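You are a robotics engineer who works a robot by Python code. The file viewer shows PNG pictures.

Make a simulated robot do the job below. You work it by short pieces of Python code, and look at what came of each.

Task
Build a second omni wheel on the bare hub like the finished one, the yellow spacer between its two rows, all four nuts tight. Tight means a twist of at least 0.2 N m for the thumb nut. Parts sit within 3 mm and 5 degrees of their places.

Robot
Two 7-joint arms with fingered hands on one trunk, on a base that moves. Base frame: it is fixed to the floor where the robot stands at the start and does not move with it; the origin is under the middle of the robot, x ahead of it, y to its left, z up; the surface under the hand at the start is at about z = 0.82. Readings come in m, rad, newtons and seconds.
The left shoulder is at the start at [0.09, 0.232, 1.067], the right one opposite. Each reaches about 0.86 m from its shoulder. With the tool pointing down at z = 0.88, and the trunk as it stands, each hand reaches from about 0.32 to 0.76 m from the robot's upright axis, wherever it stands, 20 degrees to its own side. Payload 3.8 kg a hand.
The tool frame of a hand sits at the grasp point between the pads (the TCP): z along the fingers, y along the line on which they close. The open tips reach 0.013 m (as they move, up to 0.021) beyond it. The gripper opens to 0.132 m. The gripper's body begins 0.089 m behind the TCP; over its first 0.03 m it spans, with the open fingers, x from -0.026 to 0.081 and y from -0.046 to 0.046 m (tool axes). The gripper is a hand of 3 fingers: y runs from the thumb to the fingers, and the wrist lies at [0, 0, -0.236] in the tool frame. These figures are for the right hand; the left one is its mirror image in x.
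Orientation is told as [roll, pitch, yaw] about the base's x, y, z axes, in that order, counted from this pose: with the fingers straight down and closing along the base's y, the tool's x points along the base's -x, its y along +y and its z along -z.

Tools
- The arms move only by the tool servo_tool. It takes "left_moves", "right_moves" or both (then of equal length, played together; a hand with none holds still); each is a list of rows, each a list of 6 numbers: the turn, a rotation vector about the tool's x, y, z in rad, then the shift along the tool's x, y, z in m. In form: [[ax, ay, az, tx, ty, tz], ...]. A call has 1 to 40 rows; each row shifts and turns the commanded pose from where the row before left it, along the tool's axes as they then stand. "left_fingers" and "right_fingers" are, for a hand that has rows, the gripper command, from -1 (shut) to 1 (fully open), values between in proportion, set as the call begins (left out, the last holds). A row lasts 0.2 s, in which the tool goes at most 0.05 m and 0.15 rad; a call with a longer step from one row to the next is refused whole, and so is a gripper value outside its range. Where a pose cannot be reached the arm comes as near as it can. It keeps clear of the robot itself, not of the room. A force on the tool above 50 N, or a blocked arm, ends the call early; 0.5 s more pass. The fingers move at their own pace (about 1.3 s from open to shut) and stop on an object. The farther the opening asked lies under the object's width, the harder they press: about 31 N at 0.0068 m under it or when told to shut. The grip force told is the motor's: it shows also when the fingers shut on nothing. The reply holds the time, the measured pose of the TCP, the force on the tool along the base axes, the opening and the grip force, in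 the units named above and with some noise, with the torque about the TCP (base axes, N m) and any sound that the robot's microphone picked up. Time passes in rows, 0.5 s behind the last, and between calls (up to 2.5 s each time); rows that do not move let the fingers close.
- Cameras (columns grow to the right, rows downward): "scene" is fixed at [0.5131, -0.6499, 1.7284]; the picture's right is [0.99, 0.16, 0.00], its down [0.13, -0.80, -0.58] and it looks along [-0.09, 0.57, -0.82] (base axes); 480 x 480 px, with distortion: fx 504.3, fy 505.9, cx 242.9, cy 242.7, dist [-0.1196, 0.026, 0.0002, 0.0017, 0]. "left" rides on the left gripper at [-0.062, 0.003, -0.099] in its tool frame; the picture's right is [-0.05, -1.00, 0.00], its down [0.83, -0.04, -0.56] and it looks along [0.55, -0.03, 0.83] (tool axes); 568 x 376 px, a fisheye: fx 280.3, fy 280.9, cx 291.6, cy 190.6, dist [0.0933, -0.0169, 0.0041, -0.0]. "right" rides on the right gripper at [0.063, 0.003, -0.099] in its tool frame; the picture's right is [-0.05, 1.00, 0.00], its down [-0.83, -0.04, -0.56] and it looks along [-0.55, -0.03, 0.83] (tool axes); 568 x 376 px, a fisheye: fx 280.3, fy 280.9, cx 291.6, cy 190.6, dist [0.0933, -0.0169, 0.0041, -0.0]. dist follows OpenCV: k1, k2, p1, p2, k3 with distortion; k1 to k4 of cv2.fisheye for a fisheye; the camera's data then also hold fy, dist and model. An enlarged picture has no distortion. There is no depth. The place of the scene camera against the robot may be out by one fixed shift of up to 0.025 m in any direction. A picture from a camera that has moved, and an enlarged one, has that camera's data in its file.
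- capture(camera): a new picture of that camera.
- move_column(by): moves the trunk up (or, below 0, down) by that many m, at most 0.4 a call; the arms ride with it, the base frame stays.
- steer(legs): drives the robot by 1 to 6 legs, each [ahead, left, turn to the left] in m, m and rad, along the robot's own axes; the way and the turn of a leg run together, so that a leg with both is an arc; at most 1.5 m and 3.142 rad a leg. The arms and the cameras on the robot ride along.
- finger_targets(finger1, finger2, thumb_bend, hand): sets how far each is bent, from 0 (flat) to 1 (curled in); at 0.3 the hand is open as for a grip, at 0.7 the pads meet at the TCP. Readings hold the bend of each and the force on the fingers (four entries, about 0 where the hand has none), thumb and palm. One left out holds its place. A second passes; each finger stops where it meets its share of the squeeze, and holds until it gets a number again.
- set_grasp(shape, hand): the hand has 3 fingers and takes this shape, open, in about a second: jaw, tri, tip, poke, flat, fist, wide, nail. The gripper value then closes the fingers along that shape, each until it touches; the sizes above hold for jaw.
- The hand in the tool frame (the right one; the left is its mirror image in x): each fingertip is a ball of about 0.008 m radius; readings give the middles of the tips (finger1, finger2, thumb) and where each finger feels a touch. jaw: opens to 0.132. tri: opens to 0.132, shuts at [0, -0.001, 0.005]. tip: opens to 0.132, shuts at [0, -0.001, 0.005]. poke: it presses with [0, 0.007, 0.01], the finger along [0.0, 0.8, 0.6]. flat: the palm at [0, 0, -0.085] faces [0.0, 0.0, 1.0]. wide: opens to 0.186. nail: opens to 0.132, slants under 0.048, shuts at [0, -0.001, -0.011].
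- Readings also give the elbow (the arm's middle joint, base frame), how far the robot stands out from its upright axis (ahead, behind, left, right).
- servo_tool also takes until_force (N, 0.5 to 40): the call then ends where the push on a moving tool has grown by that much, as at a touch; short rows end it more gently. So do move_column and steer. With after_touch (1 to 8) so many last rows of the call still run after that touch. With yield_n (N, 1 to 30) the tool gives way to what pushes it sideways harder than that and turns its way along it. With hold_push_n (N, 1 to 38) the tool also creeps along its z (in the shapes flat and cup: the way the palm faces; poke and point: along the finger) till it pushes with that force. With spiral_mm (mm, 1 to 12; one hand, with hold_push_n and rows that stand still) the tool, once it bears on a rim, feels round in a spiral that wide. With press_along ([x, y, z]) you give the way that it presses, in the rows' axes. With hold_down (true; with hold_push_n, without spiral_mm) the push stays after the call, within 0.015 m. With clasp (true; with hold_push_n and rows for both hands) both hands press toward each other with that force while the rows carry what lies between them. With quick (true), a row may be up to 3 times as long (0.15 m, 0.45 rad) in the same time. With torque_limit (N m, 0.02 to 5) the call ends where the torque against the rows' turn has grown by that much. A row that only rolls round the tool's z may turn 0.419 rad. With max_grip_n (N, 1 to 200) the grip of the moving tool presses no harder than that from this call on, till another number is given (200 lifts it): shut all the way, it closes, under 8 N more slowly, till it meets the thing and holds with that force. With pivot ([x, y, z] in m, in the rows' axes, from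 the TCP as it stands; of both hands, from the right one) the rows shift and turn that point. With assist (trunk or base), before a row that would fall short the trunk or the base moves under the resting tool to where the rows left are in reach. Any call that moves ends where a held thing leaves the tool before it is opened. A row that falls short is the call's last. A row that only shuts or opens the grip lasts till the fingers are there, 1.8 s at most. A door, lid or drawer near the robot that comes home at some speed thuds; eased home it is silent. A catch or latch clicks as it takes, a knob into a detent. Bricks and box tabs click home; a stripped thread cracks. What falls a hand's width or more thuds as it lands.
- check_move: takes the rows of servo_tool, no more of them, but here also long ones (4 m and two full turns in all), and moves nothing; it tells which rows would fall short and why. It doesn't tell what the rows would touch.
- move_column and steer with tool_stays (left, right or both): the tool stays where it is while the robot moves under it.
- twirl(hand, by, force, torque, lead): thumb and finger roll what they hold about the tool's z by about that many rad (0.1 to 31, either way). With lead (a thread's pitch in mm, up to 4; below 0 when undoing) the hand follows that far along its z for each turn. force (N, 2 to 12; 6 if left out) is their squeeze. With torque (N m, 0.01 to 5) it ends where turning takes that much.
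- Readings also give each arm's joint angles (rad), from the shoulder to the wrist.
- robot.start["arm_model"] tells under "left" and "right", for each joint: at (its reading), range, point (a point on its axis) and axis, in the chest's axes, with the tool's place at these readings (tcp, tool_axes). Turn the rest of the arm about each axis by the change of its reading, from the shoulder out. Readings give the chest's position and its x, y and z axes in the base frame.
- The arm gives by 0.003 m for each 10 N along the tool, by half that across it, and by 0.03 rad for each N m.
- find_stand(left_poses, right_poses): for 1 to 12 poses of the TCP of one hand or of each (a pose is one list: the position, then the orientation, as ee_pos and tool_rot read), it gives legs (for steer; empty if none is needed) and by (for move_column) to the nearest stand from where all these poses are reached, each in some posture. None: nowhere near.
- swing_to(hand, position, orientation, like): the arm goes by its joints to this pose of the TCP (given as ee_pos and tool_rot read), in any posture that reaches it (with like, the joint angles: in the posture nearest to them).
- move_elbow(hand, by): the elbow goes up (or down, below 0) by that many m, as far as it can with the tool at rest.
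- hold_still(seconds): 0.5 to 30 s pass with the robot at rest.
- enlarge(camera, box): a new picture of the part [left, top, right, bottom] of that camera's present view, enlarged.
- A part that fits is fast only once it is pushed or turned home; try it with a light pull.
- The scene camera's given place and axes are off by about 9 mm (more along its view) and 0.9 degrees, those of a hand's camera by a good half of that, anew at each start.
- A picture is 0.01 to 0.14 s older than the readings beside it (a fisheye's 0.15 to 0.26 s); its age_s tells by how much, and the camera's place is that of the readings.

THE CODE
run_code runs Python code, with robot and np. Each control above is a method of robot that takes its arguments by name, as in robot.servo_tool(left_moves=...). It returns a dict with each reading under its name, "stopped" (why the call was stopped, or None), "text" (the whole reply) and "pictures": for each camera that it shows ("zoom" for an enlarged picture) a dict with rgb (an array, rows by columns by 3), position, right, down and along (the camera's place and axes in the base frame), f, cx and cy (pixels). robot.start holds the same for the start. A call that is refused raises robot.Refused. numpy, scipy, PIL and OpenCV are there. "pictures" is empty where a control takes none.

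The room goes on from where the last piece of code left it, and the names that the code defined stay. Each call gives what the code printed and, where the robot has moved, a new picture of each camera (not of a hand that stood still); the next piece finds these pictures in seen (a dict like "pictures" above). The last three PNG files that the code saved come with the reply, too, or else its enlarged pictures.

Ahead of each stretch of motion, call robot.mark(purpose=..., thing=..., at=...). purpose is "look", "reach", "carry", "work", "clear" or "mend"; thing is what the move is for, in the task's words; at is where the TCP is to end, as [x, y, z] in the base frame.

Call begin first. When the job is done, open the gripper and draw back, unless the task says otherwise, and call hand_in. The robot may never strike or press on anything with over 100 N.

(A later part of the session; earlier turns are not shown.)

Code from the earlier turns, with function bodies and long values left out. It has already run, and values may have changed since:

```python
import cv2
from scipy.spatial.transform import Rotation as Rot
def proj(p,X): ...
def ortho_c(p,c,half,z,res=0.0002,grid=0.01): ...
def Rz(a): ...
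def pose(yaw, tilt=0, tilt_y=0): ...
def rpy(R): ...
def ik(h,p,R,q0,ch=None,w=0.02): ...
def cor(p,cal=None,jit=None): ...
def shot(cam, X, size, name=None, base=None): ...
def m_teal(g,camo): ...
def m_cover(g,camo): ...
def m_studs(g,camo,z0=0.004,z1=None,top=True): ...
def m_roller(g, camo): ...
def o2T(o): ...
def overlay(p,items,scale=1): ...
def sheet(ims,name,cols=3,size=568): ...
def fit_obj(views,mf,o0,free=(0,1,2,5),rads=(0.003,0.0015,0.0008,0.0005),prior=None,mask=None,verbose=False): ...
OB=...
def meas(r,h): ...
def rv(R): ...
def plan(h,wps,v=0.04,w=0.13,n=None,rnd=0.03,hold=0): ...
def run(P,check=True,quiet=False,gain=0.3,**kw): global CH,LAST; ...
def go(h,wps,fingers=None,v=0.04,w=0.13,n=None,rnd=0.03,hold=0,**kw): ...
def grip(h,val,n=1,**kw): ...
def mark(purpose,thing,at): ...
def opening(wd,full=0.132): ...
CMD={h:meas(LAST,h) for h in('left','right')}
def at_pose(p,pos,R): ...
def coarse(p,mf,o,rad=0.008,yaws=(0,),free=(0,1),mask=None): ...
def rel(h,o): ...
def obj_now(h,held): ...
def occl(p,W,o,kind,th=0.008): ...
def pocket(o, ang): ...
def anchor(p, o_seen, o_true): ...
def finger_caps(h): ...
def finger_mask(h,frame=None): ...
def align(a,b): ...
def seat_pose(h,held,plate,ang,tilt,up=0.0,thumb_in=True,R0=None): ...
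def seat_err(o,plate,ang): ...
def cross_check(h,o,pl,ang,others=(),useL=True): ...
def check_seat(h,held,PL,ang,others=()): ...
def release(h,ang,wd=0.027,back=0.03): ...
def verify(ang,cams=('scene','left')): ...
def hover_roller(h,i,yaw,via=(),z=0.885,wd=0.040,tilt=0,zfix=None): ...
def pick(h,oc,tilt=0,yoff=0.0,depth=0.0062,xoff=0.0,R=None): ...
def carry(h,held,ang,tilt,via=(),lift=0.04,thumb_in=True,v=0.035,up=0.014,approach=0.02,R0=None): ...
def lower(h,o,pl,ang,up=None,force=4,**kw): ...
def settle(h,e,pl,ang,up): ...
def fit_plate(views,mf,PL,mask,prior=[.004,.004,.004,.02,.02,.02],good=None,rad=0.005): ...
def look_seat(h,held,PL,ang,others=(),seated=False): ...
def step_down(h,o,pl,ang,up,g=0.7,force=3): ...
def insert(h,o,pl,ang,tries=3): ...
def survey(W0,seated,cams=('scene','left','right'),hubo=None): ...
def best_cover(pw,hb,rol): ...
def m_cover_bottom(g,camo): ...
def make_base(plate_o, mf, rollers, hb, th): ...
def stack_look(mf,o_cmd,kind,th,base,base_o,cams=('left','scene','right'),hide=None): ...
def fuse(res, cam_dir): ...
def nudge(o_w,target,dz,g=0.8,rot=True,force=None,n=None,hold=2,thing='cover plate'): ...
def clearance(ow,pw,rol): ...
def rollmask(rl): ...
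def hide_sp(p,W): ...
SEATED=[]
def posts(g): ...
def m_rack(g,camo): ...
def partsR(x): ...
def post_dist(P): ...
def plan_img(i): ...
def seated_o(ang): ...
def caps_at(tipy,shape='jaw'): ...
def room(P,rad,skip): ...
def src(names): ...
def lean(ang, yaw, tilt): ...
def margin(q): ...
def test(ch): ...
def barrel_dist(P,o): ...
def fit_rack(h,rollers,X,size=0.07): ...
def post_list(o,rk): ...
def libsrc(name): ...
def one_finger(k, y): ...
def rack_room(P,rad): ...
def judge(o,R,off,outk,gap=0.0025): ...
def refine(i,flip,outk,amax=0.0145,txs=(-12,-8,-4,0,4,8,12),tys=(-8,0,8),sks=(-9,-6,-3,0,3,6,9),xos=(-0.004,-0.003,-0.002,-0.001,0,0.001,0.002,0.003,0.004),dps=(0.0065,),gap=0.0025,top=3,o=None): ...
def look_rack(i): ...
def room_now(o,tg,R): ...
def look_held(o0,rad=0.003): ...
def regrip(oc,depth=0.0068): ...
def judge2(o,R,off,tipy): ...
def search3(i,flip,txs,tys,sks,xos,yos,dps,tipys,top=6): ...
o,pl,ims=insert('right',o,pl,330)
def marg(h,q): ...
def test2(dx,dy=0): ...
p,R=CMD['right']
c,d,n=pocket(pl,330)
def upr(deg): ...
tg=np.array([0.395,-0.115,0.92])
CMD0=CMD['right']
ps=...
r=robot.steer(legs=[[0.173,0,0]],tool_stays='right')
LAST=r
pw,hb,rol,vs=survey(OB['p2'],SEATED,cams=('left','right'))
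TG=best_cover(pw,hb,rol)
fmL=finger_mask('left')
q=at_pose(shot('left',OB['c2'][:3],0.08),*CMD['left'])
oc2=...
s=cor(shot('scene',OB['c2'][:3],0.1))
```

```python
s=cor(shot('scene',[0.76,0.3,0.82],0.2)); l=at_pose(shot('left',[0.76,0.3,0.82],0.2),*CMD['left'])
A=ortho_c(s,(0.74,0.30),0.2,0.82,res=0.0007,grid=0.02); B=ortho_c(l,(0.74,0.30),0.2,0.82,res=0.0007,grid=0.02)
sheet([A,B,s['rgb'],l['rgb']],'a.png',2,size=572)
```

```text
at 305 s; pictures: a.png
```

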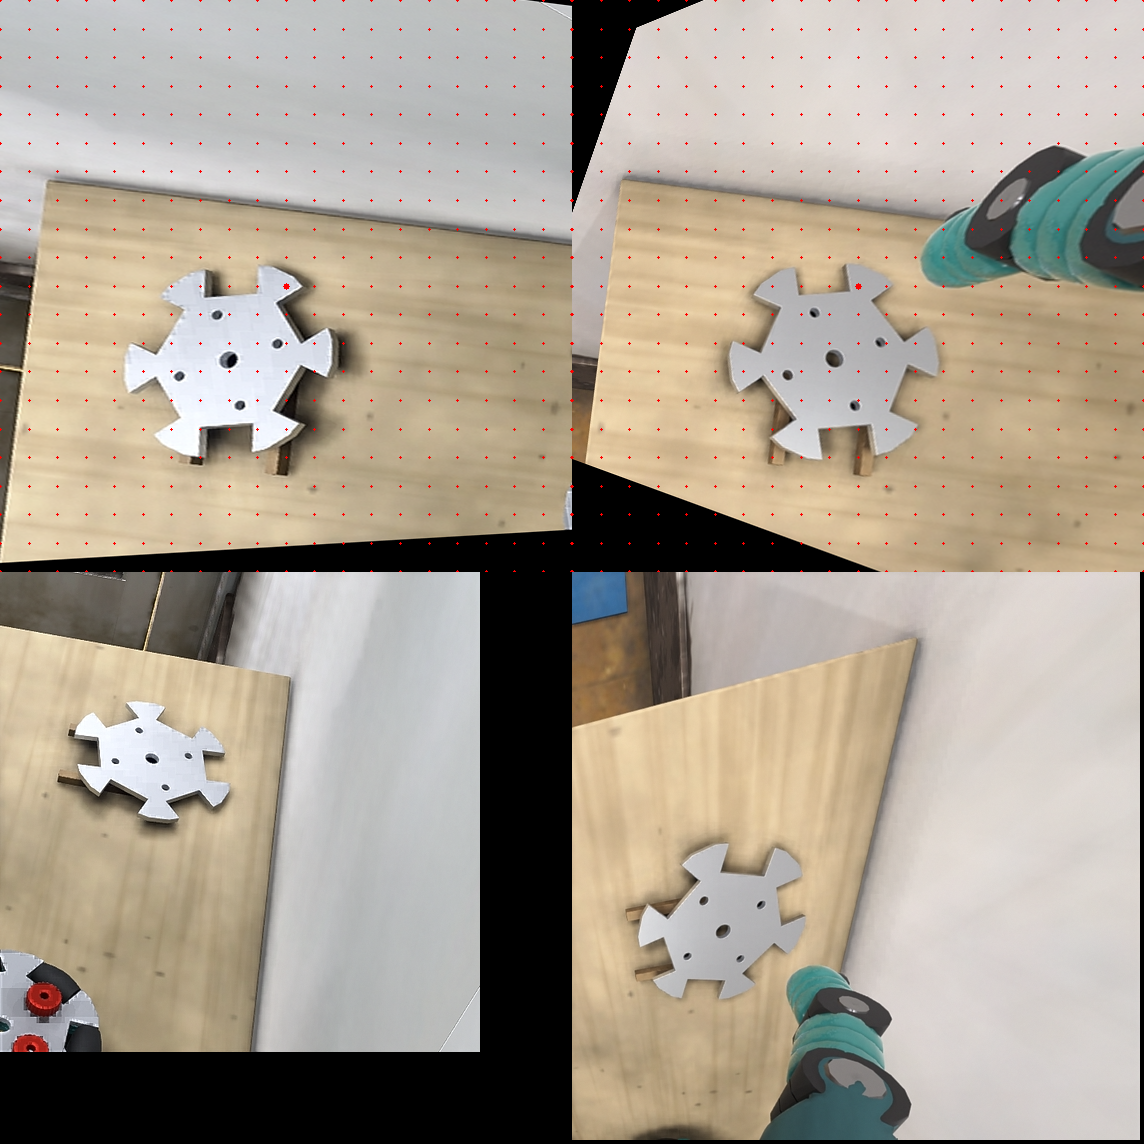

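```python
p,R=CMD['right']; s=cor(shot('scene',p+R@[0.05,0,-0.11],0.07)); im=s['rgb'].copy()
for x in(0.063,0.081,0.095):
    for z in(-0.089,-0.119,-0.14):
        u,v=proj(s,p+R@[x,0.003,z])[0]; cv2.circle(im,(int(u),int(v)),3,(255,0,0) if x==0.081 else (255,255,0),-1)
p,R=CMD['left']; s2=cor(shot('scene',p+R@[-0.03,0,-0.08],0.09)); 
qr=at_pose(shot('right',p+R@[-0.03,0,-0.08],0.09),*CMD['right'])
sheet([im,s2['rgb']],'a.png',2)
cc,Rc2=o2T(oc2); nrm=Rc2[:,2]; qL=np.array(LAST['left_joint angles'])
for yw,dq in((4.9,1.1),(184.9,-2.0)):
    Rp=align(np.array([0,0,1.]),nrm)@pose(yw); q,e=ik('left',cc,Rp,qL+[0,0,0,0,0,0,dq]); q1,e1=ik('left',cc+nrm*0.04,Rp,q); q2,e2=ik('left',np.array([0.374,0.0824,0.872]),pose(yw+24),q)
    print(yw,np.round(q,2),round(e,4),round(e1,4),np.round(q2,2),round(e2,4),np.round(cc+Rp@[-0.081,0,-0.119],3))
```

```text
4.9 [ 2.    0.78 -1.34  0.71 -1.49  1.68 -1.1 ] 0.0 0.0001 [ 2.14  0.73 -1.28  2.1  -1.41  1.56  0.78] 0.0001 [0.779 0.329 0.943]
184.9 [ 2.64  1.01 -2.55  1.95 -1.8   0.51 -2.98] 0.301 0.3158 [ 2.86  0.65 -2.08  2.09 -0.93  0.85 -2.68] 0.0 [0.619 0.315 0.96 ]
at 305 s; pictures: a.png
```

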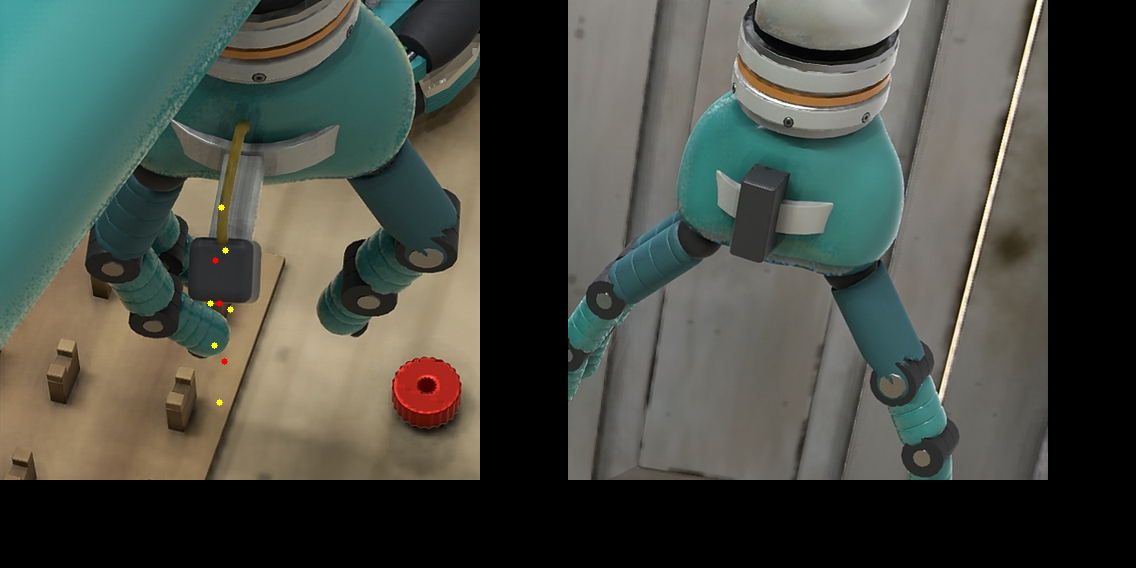

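```python
def cover_grip(oc,ztool=-0.0004):
    c,Rc=o2T(oc); Rg=Rc@Rz(np.radians(-60))@np.diag([-1.,1,-1])
    return c-Rg@np.array([0,0,ztool]),Rg
tg,Rg=cover_grip(oc2); print(tg,np.degrees(rpy(Rg)))
hv=tg+[0,0,0.03]; mark('reach','cover plate',tg)
r=go('left',[(hv+[-0.025,0.02,0.05],pose(18)),(hv+[-0.003,0,0.018],Rg),(hv,Rg)],fingers=opening(0.154,0.186),v=0.025,rnd=0.02,hold=2)
fmL=finger_mask('left'); q=at_pose(shot('left',oc2[:3],0.08),*CMD['left'])
oc,i=fit_obj([q],m_cover,coarse(q,m_cover,oc2,0.005,mask=fmL),range(6),rads=(0.002,0.001,0.0006,0.0004),prior=[.004,.004,.002,.02,.02,.03],mask=fmL,verbose=True)
tg,Rg2=cover_grip(oc); print(np.round((tg-CMD['left'][0])*1000,1),np.round(np.degrees(rv(Rg2@CMD['left'][1].T)),2))
sheet([overlay(q,[(m_cover,oc)]),shot('scene',tg+[0.03,0,0.06],0.12)['rgb']],'a.png',2)
```

```text
[0.686  0.324  0.8325] [1.4099 6.0621 4.8642]
left t=307.9 stop=None pos=[0.6862 0.3244 0.8629] rot=[1.3 6.4 4.9] F=[0.2, 1.0, 0.0] T=[-0.01, 0.01, 0.02] w=0.1505 grip=0.1
   q=[2.054, 0.766, -1.346, 0.663, -1.473, 1.724, -1.131] tips=[[-0.0118, 0.0848, -0.0011], [0.0116, 0.085, -0.0008], [-0.0006, -0.0857, -0.0024]] ff=[0.0, 0.1, 0.0, 0.0, 0.1, 0.1]
   left joints allow a turn about the tool's z of: [1.745, -4.014]
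   rows 14 err mm [0.2 0.4 0.4] deg [-0.12  0.29  0.02]
[0.6853 0.3246 0.8334] [ 5.7464  1.7825 64.8504] [(272, 274, 0.19)]
[ -0.8   0.5 -29.7] [-0.03 -0.29 -0.03]
at 308 s; pictures: scene, left, a.png
```

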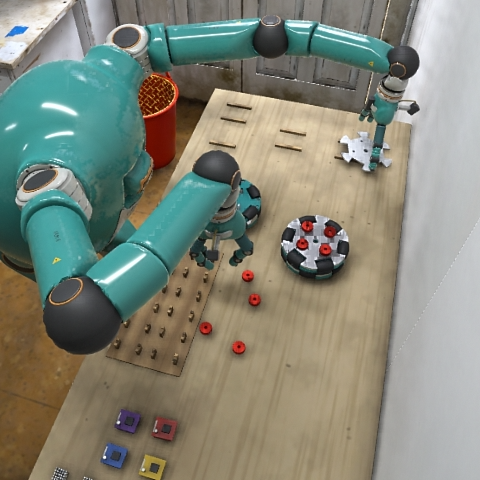

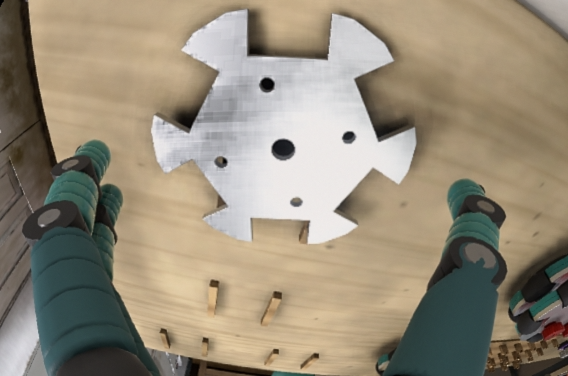

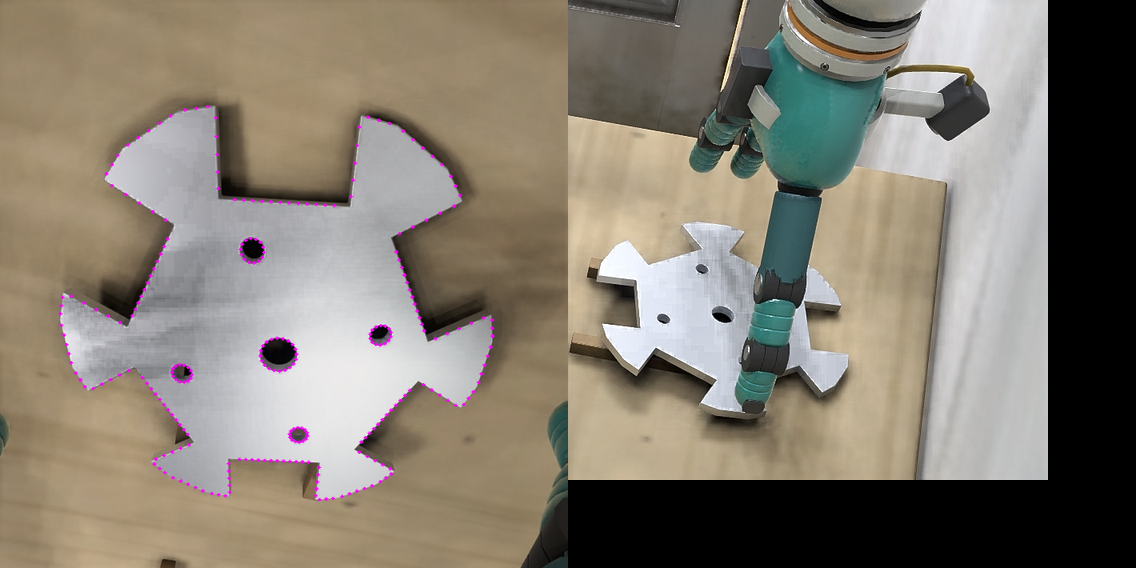

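```python
mark('reach','cover plate',tg)
r=go('left',[(tg,Rg2)],v=0.008,until_force=3,quiet=True); print(r['stopped'],r['left_ee_pos'],r['left_contact_force'],r['left_finger forces'])
r=grip('left',opening(0.125,0.186),n=3,max_grip_n=14,quiet=True); print(r['left_width'],r['left_finger forces'],r['left_contact_force'],r['left_fingertips'])
def look_cover(o0):
    fmL=finger_mask('left'); q=at_pose(shot('left',o0[:3],0.075),*CMD['left'])
    o,i=fit_plate([q],m_cover,o0,fmL); H=rel('left',o)
    print(i,'in tool',np.round(H[0]*1000,2),'tilt in tool deg',np.round(np.degrees(np.arcsin(H[1][:2,2])),2)); return H,o,overlay(q,[(m_cover,o)])
HELD,oc,im=look_cover(oc); sheet([im,shot('scene',tg,0.1)['rgb']],'a.png',2)
```

```text
None [0.6862, 0.3252, 0.8318] [-0.5, 0.7, 0.1] [0.0, 0.1, 0.1, 0.0, 0.0, 0.1]
0.128 [9.7, 8.3, 0.1, 0.0, 17.1, 0.0] [0.7, -0.1, 1.4] [[-0.0121, 0.0738, 0.0041], [0.0125, 0.0737, 0.0046], [0.0002, -0.0768, 0.0031]]
[(255, 274, 0.2)] in tool [-0.24 -1.    0.23] tilt in tool deg [-0.28  0.02]
at 311 s; pictures: scene, left, a.png
```

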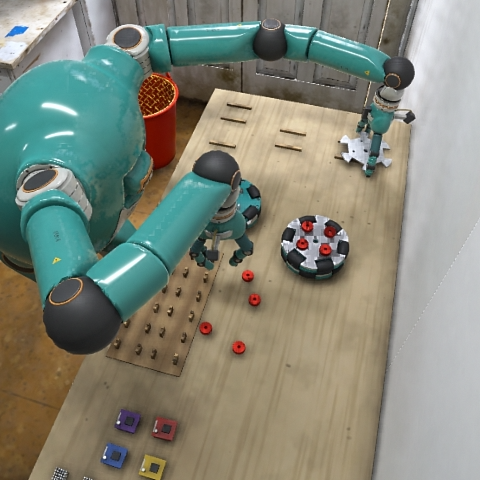

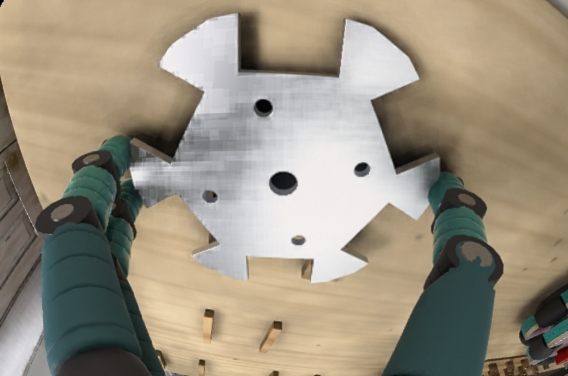

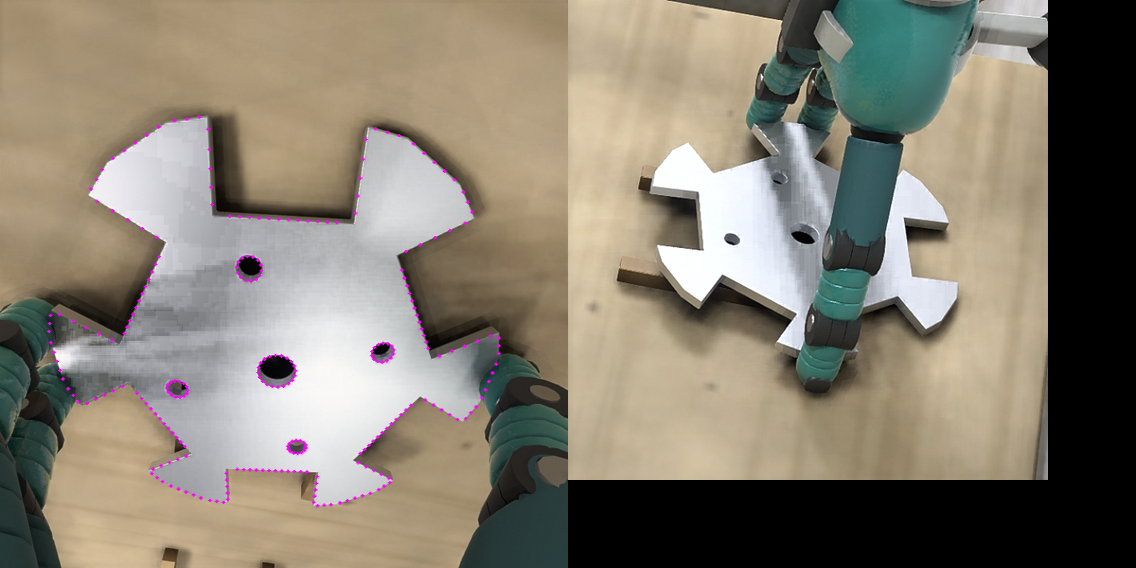

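```python
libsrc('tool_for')
def tool_at(held,o):
    c,Ro=o2T(o); R=Ro@held[1].T; return c-R@held[0],R
oT=TG.copy(); oT[2]=0.8812+0.005+0.011
tp,tR=tool_at(HELD,oT); print(tp,np.degrees(rpy(tR)))
p,R=CMD['left']; mark('carry','cover plate',tp)
ps=[(p+[0,0,dz],R) for dz in(0.002,0.007,0.016)]
CMD0=CMD['left']; CMD['left']=ps[-1]
ps+=plan('left',[(p+[-0.005,-0.003,0.045],R),(np.array([0.52,0.2,0.92]),pose(17,0,2)),(tp+[0,0,0.025],tR),(tp,tR)],v=0.03,w=0.1,rnd=0.02,hold=2); CMD['left']=CMD0
r=run({'left':ps})
BASE=make_base(pw,m_teal,[x[2] for x in rol],hb,0.008)
oc,res,ims=stack_look(m_cover,obj_now('left',HELD),'plate',0.005,BASE,pw,cams=('left','right'))
sheet(ims,'a.png',2)
```

```text
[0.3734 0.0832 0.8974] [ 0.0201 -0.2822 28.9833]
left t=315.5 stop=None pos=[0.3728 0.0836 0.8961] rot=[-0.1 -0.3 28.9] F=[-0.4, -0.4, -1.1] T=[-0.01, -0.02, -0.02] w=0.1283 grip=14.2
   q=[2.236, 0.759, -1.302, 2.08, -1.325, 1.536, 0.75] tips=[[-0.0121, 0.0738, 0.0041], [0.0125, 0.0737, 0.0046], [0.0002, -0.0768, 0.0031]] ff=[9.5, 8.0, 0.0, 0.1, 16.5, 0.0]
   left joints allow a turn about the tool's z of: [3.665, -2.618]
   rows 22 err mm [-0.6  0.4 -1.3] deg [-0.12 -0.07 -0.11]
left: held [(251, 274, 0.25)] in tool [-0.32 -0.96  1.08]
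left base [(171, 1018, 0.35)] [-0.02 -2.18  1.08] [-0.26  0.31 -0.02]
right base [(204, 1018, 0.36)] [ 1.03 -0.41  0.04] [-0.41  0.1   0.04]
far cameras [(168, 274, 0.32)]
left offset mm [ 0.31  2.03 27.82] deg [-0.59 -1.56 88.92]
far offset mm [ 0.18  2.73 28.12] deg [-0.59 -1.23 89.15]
at 316 s; pictures: scene, left, a.png
```

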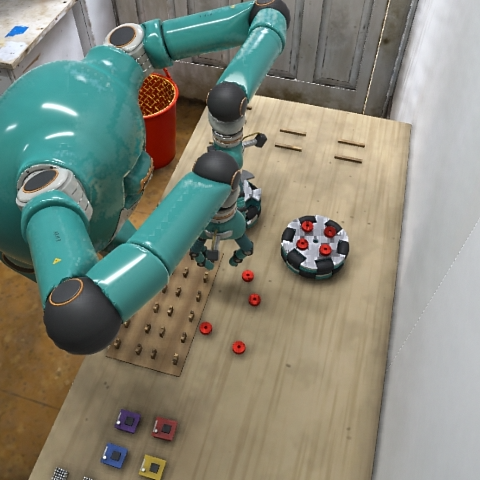

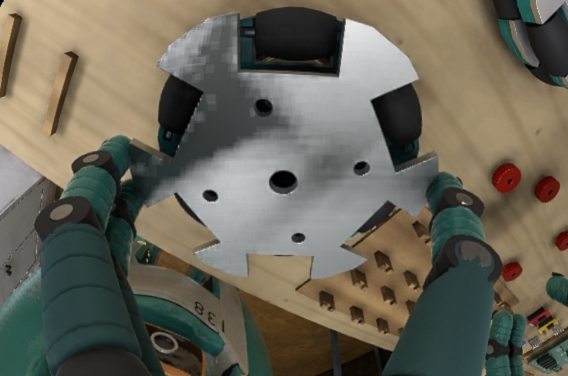

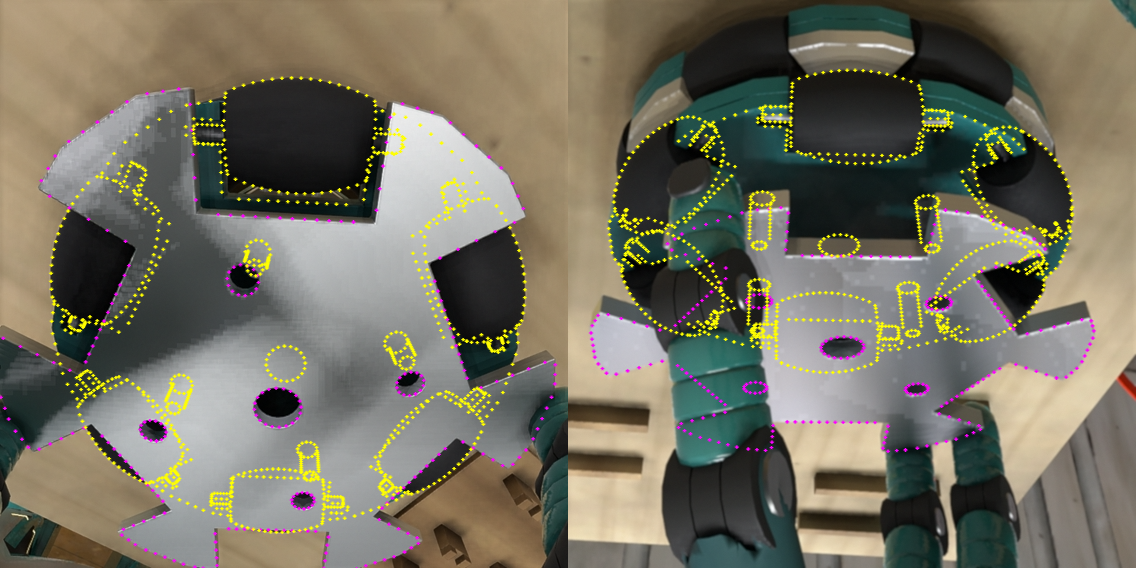

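```python
HELD=rel('left',oc); print(np.round(HELD[0]*1000,2),np.round(np.degrees(np.arcsin(HELD[1][:2,2])),2))
ow=fuse(res,np.radians(29)); print(np.round((ow-TG)[:3]*1000,2),np.round(np.degrees((ow-TG)[3:]),2))
nudge(ow,TG,-0.0055,g=0.8)
oc,res,ims=stack_look(m_cover,obj_now('left',HELD),'plate',0.005,BASE,pw,cams=('left','right'))
HELD=rel('left',oc); ow=fuse(res,np.radians(29)); print(np.round((ow-TG)[:3]*1000,2),np.round(np.degrees((ow-TG)[3:]),2),clearance(ow,pw,rol))
sheet(ims,'a.png',2)
```

```text
[-0.32 -0.96  1.08] [ 1.08 -0.68]
[-0.05  2.26 27.97] [-0.59 -1.39  0.14]
moved None [0.3728, 0.082, 0.8917] [-0.5, -0.5, -1.9] [-0.03, 0.0, -0.01]
left: held [(251, 274, 0.26)] in tool [-0.32 -0.93  1.08]
left base [(175, 1018, 0.35)] [ 0.47 -1.62  0.63] [-0.17  0.39 -0.09]
right base [(182, 1018, 0.4)] [ 1.13 -0.39  0.1 ] [-0.36  0.08  0.08]
far cameras [(173, 274, 0.43)]
left offset mm [-0.22 -0.32 22.75] deg [-0.15 -0.37 88.87]
far offset mm [-0.35  0.22 22.99] deg [-0.31 -0.13 89.01]
[-0.59 -0.11 22.87] [-0.23 -0.25  0.04] [-0.01 -0.13 -0.21 -0.52  0.51  0.36]
at 317 s; pictures: scene, left, a.png
```

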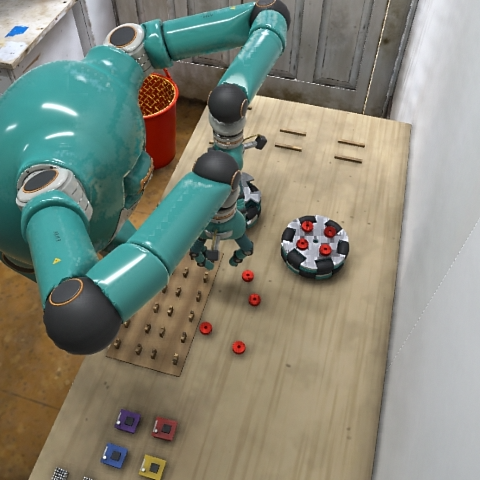

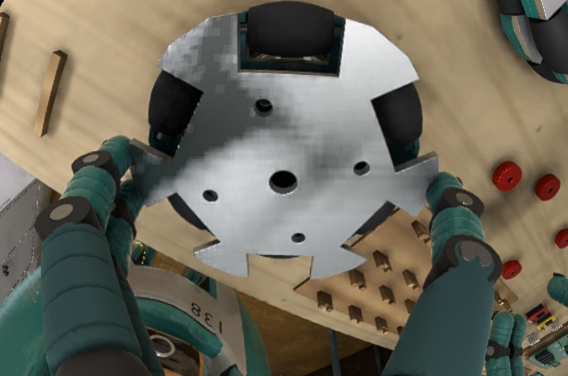

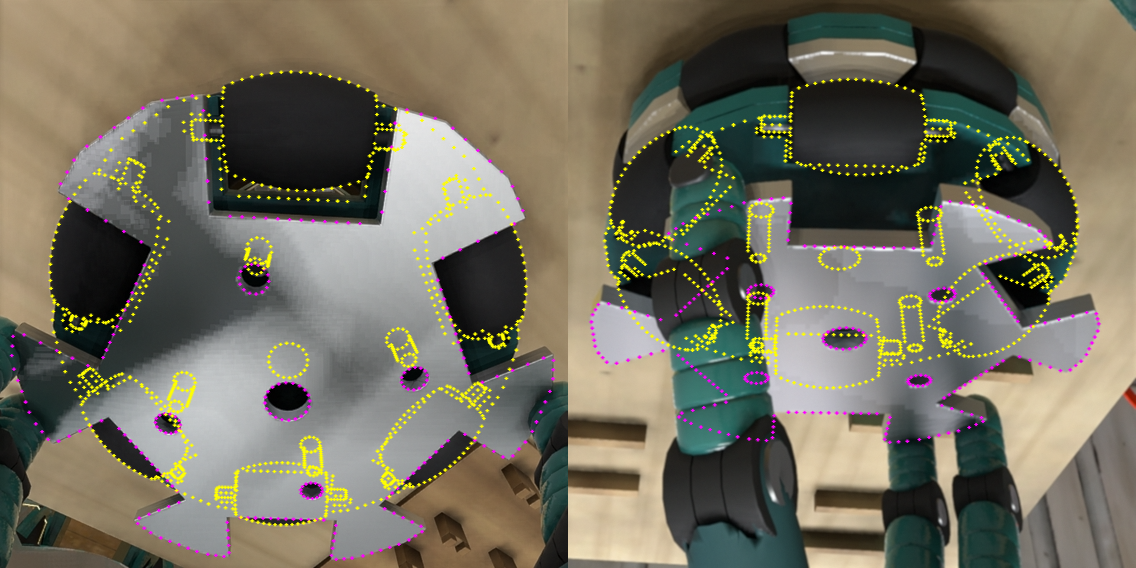

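```python
nudge(ow,TG,-0.0085,g=0.85,force=3,n=5)
oc,res,ims=stack_look(m_cover,obj_now('left',HELD),'plate',0.005,BASE,pw,cams=('left','right'))
HELD=rel('left',oc); ow=fuse(res,np.radians(29)); print(np.round((ow-TG)[:3]*1000,2),np.round(np.degrees((ow-TG)[3:]),2),clearance(ow,pw,rol))
sheet(ims,'a.png',2)
```

```text
moved None [0.3729, 0.0806, 0.8849] [2.3, -0.8, -1.2] [-0.01, -0.01, 0.06]
left: held [(250, 274, 0.23)] in tool [-0.48 -1.01  1.1 ]
left base [(171, 1018, 0.33)] [ 0.85 -1.19 -0.71] [-0.3   0.45 -0.14]
right base [(156, 1018, 0.48)] [ 1.13 -0.54  0.18] [-0.46 -0.02  0.05]
far cameras [(171, 274, 0.38)]
left offset mm [ 0.11 -0.61 15.57] deg [ 0.49 -0.05 88.94]
far offset mm [ 0.11 -0.07 15.64] deg [ 0.52  0.3  89.26]
[-0.16 -0.35 15.61] [0.51 0.12 0.2 ] [ 0.25  0.12 -0.37 -1.11 -0.09  0.18]
at 318 s; pictures: scene, left, a.png
```

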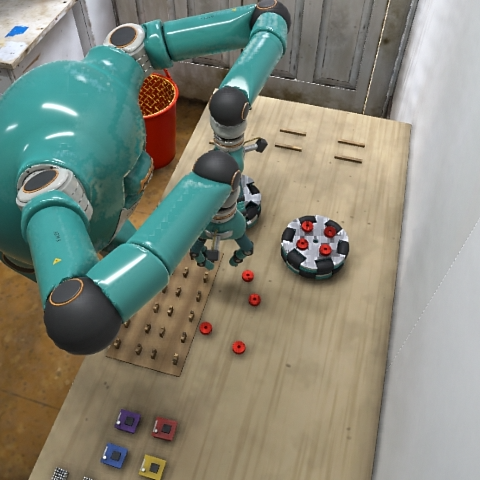

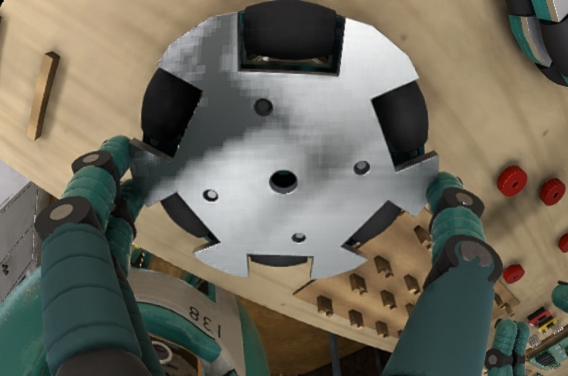

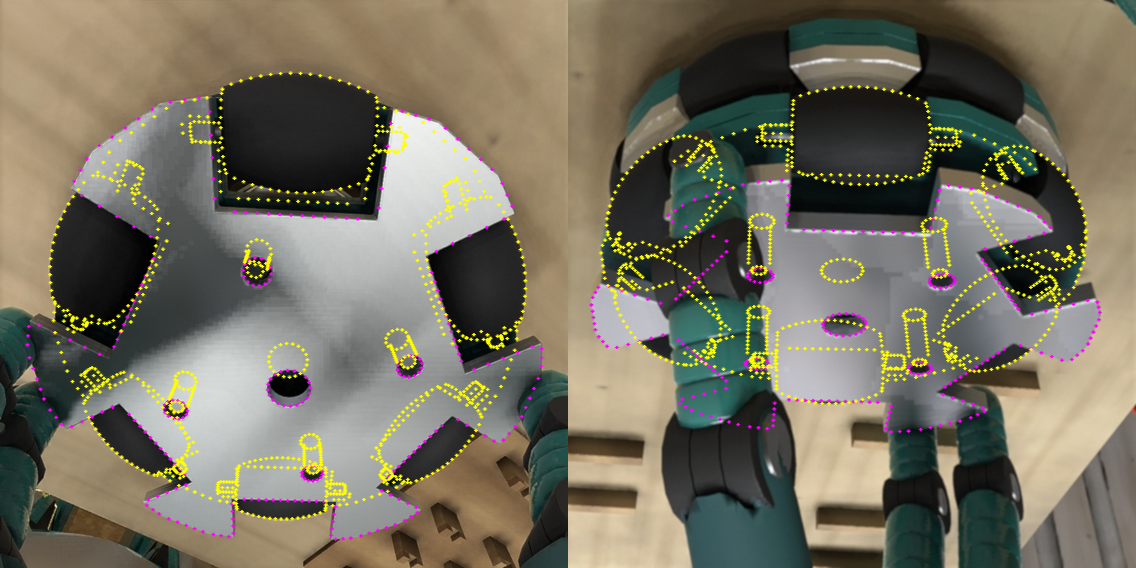

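```python
TG2=pw.copy(); TG2[:2]+=[0.0001,0.00005]; TG2[5]-=np.radians(0.35); print(clearance(TG2,pw,rol))
nudge(ow,TG2,-0.0028,g=1.0,force=3,n=3)
oc,res,ims=stack_look(m_cover,obj_now('left',HELD),'plate',0.005,BASE,pw,cams=('left','right'))
HELD=rel('left',oc); ow=fuse(res,np.radians(29)); print(np.round((ow-TG2)[:3]*1000,2),np.round(np.degrees((ow-TG2)[3:]),2),clearance(ow,pw,rol))
sheet([shot('left',pocket(pw,a)[0]+[0,0,0.008],0.026)['rgb'] for a in(30,90,330)]+[shot('right',pocket(pw,a)[0]+[0,0,0.008],0.026)['rgb'] for a in(210,270,150)],'a.png',3)
```

```text
[ 0.26 -0.37  0.18 -0.51  0.01 -0.26]
moved None [0.373, 0.0826, 0.8809] [1.5, -0.8, -0.8] [0.0, 0.0, 0.06]
left: held [(253, 274, 0.28)] in tool [-0.29 -1.15  1.13]
left base [(215, 1018, 0.35)] [ 0.79 -1.05  0.12] [-0.29  0.3  -0.24]
right base [(181, 1018, 0.39)] [ 1.14 -0.43  0.08] [-0.39  0.11  0.03]
far cameras [(157, 274, 0.35)]
left offset mm [ 0.01 -0.29 11.92] deg [-0.1  -0.12 89.02]
far offset mm [ 0.01  0.4  11.9 ] deg [-0.13 -0.14 89.33]
[-0.05 -0.27 11.91] [-0.12 -0.13  0.13] [ 0.08 -0.29 -0.21 -0.86 -0.08 -0.14]
at 320 s; pictures: scene, left, a.png
```

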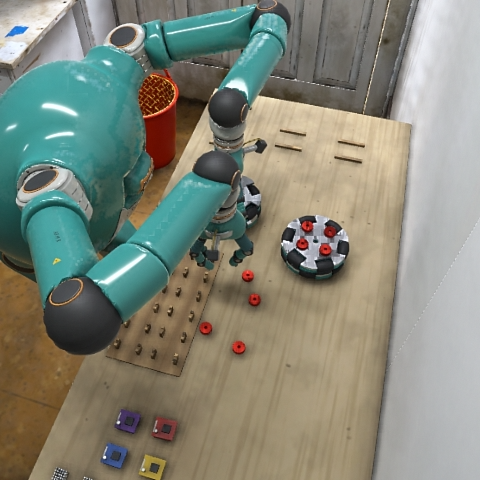

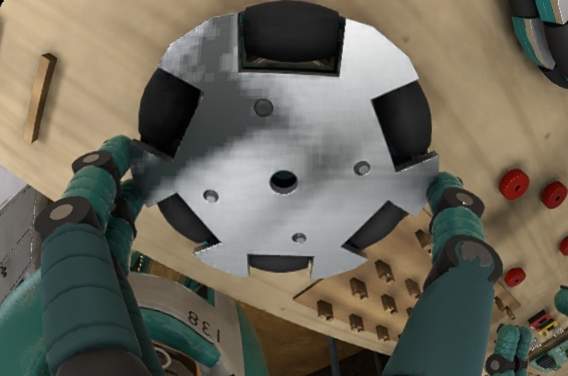

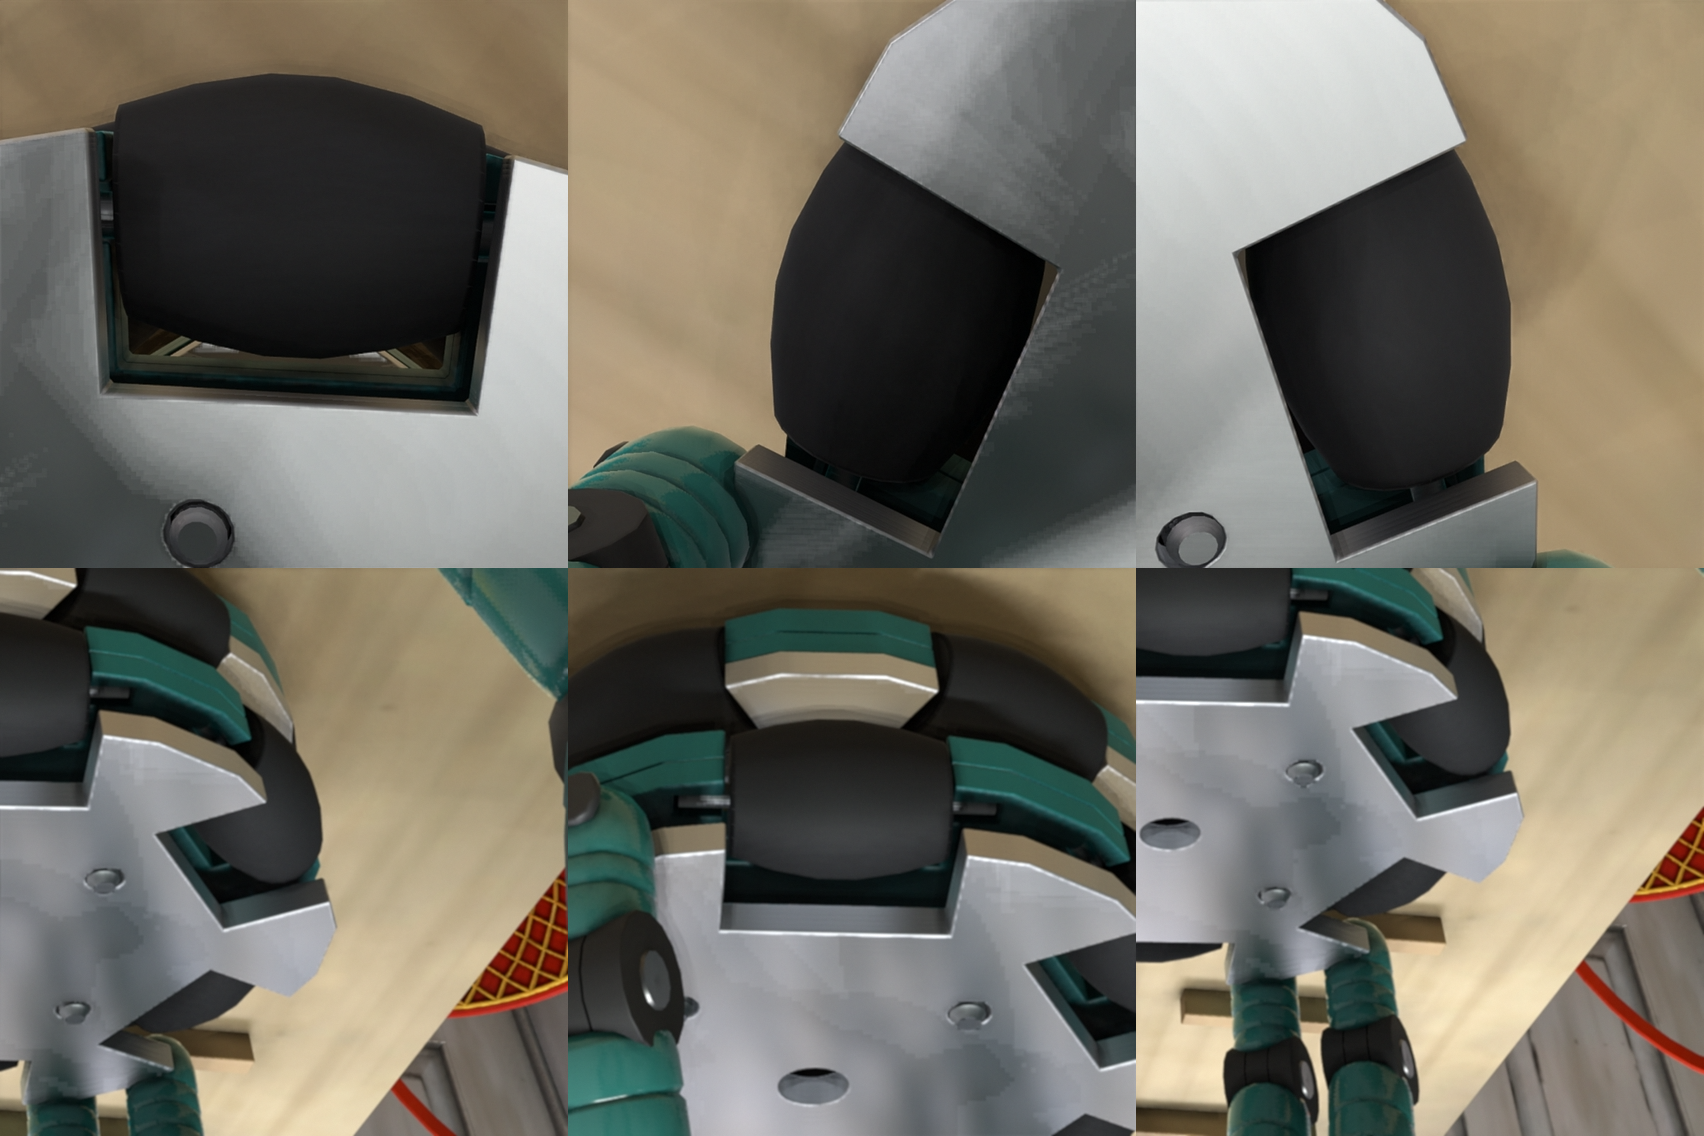

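```python
nudge(ow,TG2,-0.0072,g=0.8,force=3,n=6)
oc,res,ims=stack_look(m_cover,obj_now('left',HELD),'plate',0.005,BASE,pw,cams=('left','right'))
HELD=rel('left',oc); print(np.round(np.degrees(np.arcsin(HELD[1][:2,2])),2)); ow=fuse(res,np.radians(29)); print(np.round((ow-TG2)[:3]*1000,2),np.round(np.degrees((ow-TG2)[3:]),2),clearance(ow,pw,rol))
sheet([ims[0]]+[shot('right',pocket(pw,a)[0]+[0,0,0.004],0.035)['rgb'] for a in(240,300)],'a.png',3)
```

```text
moved None [0.3738, 0.0818, 0.875] [1.7, -3.4, 1.4] [0.03, 0.02, 0.1]
left: held [(237, 274, 0.28)] in tool [-0.2  -1.31  1.09]
left base [(273, 1018, 0.76)] [ 1.76 -0.65  6.16] [-0.24  0.17 -0.29]
right base [(180, 1018, 0.38)] [ 1.21 -0.52  0.28] [-0.36  0.16  0.05]
far cameras [(159, 274, 0.42)]
left offset mm [-0.98 -0.59 -1.27] deg [ 0.43  0.15 89.04]
far offset mm [0.14 0.39 5.42] deg [ 0.22  0.19 88.84]
[ 0.47 -0.93]
[-0.15 -0.14  2.07] [ 0.32  0.17 -0.11] [ 0.23 -0.21  0.1  -0.45  0.27  0.04]
at 321 s; pictures: scene, left, a.png
```

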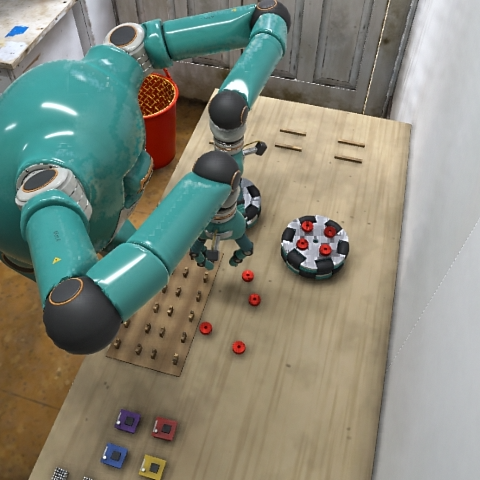

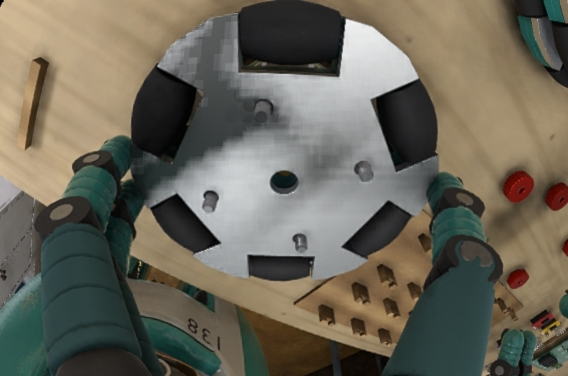

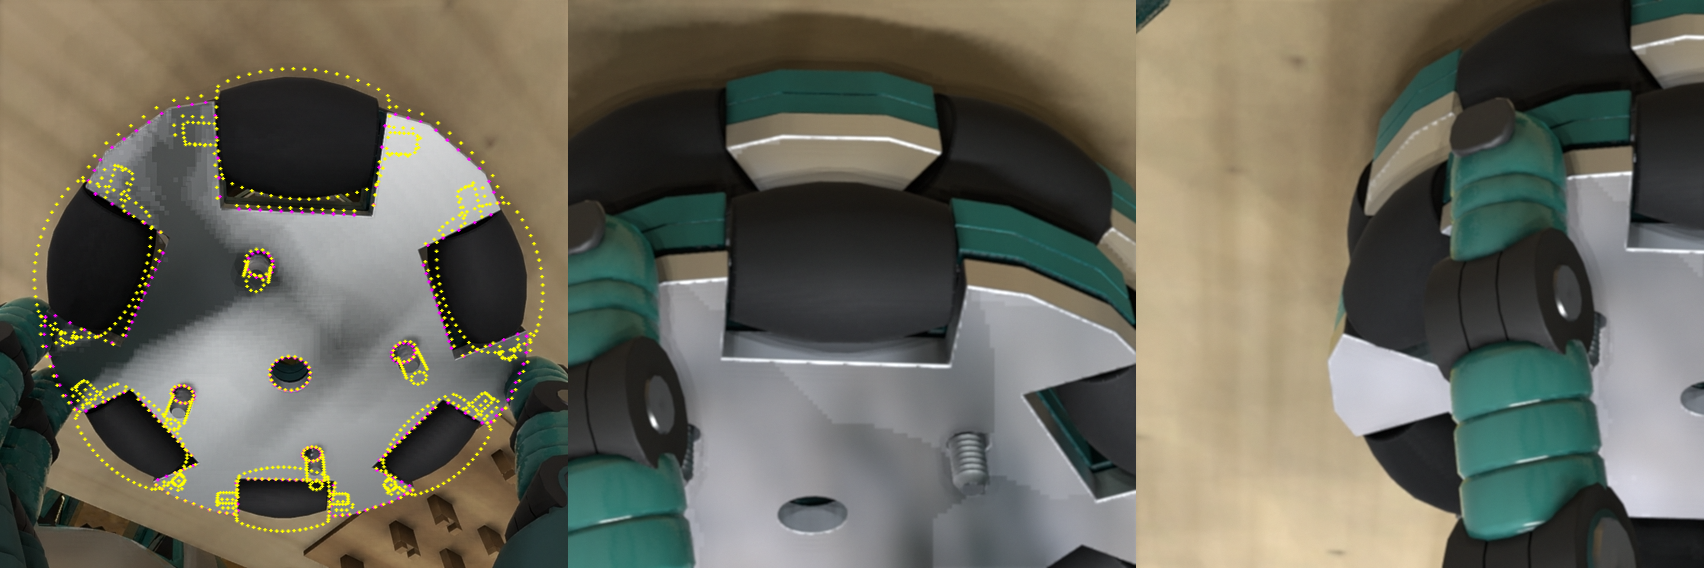

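```python
p,R=CMD['left']; park=np.array([0.395,0.275,0.915]); mark('clear','cover plate',park)
r=run({'left':[(p-[0,0,0.0003],R)]*3},left_fingers=opening(0.152,0.186),quiet=True); print(r['left_width'],r['left_finger forces'],r['left_contact_force'])
r=go('left',[(p+[0,0,0.05],R),(np.array([0.385,0.19,0.93]),pose(62)),(park,pose(85))],v=0.03,rnd=0.02,hold=2)
W2=TG2.copy(); W2[2]=0.8721
fms={h:finger_mask(h) for h in('left','right')}
def cov_mask(p,W,uv):
    m=fms['left'](p,W,uv)|fms['right'](p,W,uv)
    for oo in SEATED: m|=occl(p,W,oo,'roller')
    return m
ims=[]
for cam in('left','right'):
    q=at_pose(shot(cam,W2[:3],0.078),*CMD[cam]); oL,i=fit_plate([q],m_cover,W2,cov_mask,prior=[.003]*3+[.01]*3); q=anchor(q,oL,W2)
    h2,i2=fit_obj([q],lambda g,c:m_studs(g,c,z0=0.040),hb,(0,1,2,5),rads=(0.001,0.0006,0.0004),mask=cov_mask)
    print(cam,np.round((oL-W2)[:3]*1000,2),np.round(np.degrees((oL-W2)[3:]),2),i,'studs',h2,i2)
    ims+=[q['rgb'],overlay(q,[(m_cover,W2),(lambda g,c:m_studs(g,c,z0=0.040),h2,(255,255,0))])]
sheet(ims,'a.png',2)
```

```text
0.1551 [0.1, 0.1, 0.0, 0.0, 0.0, 0.0] [-0.1, -0.8, 0.5]
left t=326.0 stop=None pos=[0.3945 0.2751 0.9133] rot=[ 0.2  0.2 84.9] F=[0.1, 0.0, 0.0] T=[0.02, 0.02, 0.01] w=0.1552 grip=0.0
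   q=[2.155, 1.426, -1.307, 2.309, -1.237, 1.541, 1.283] tips=[[-0.0116, 0.0839, -0.0009], [0.0113, 0.0839, -0.001], [0.0001, -0.0843, -0.002]] ff=[0.0, 0.0, 0.0, 0.1, 0.0, 0.0]
   left joints allow a turn about the tool's z of: [4.363, -1.745]
   rows 14 err mm [-0.5  0.1 -1.7] deg [-0.15  0.24 -0.15]
left [ 0.94 -2.6   0.75] [-0.18  0.1  -0.1 ] [(246, 274, 0.19)] studs [ 0.374   0.0826  0.8339  0.0001  0.0002 -0.0029] [(113, 120, 0.15)]
right [-0.21 -1.84  0.18] [-0.34  0.02 -0.07] [(233, 274, 0.37)] studs [ 0.374   0.0825  0.8339  0.0001  0.0002 -0.0019] [(113, 120, 0.14)]
at 326 s; pictures: scene, left, a.png
```

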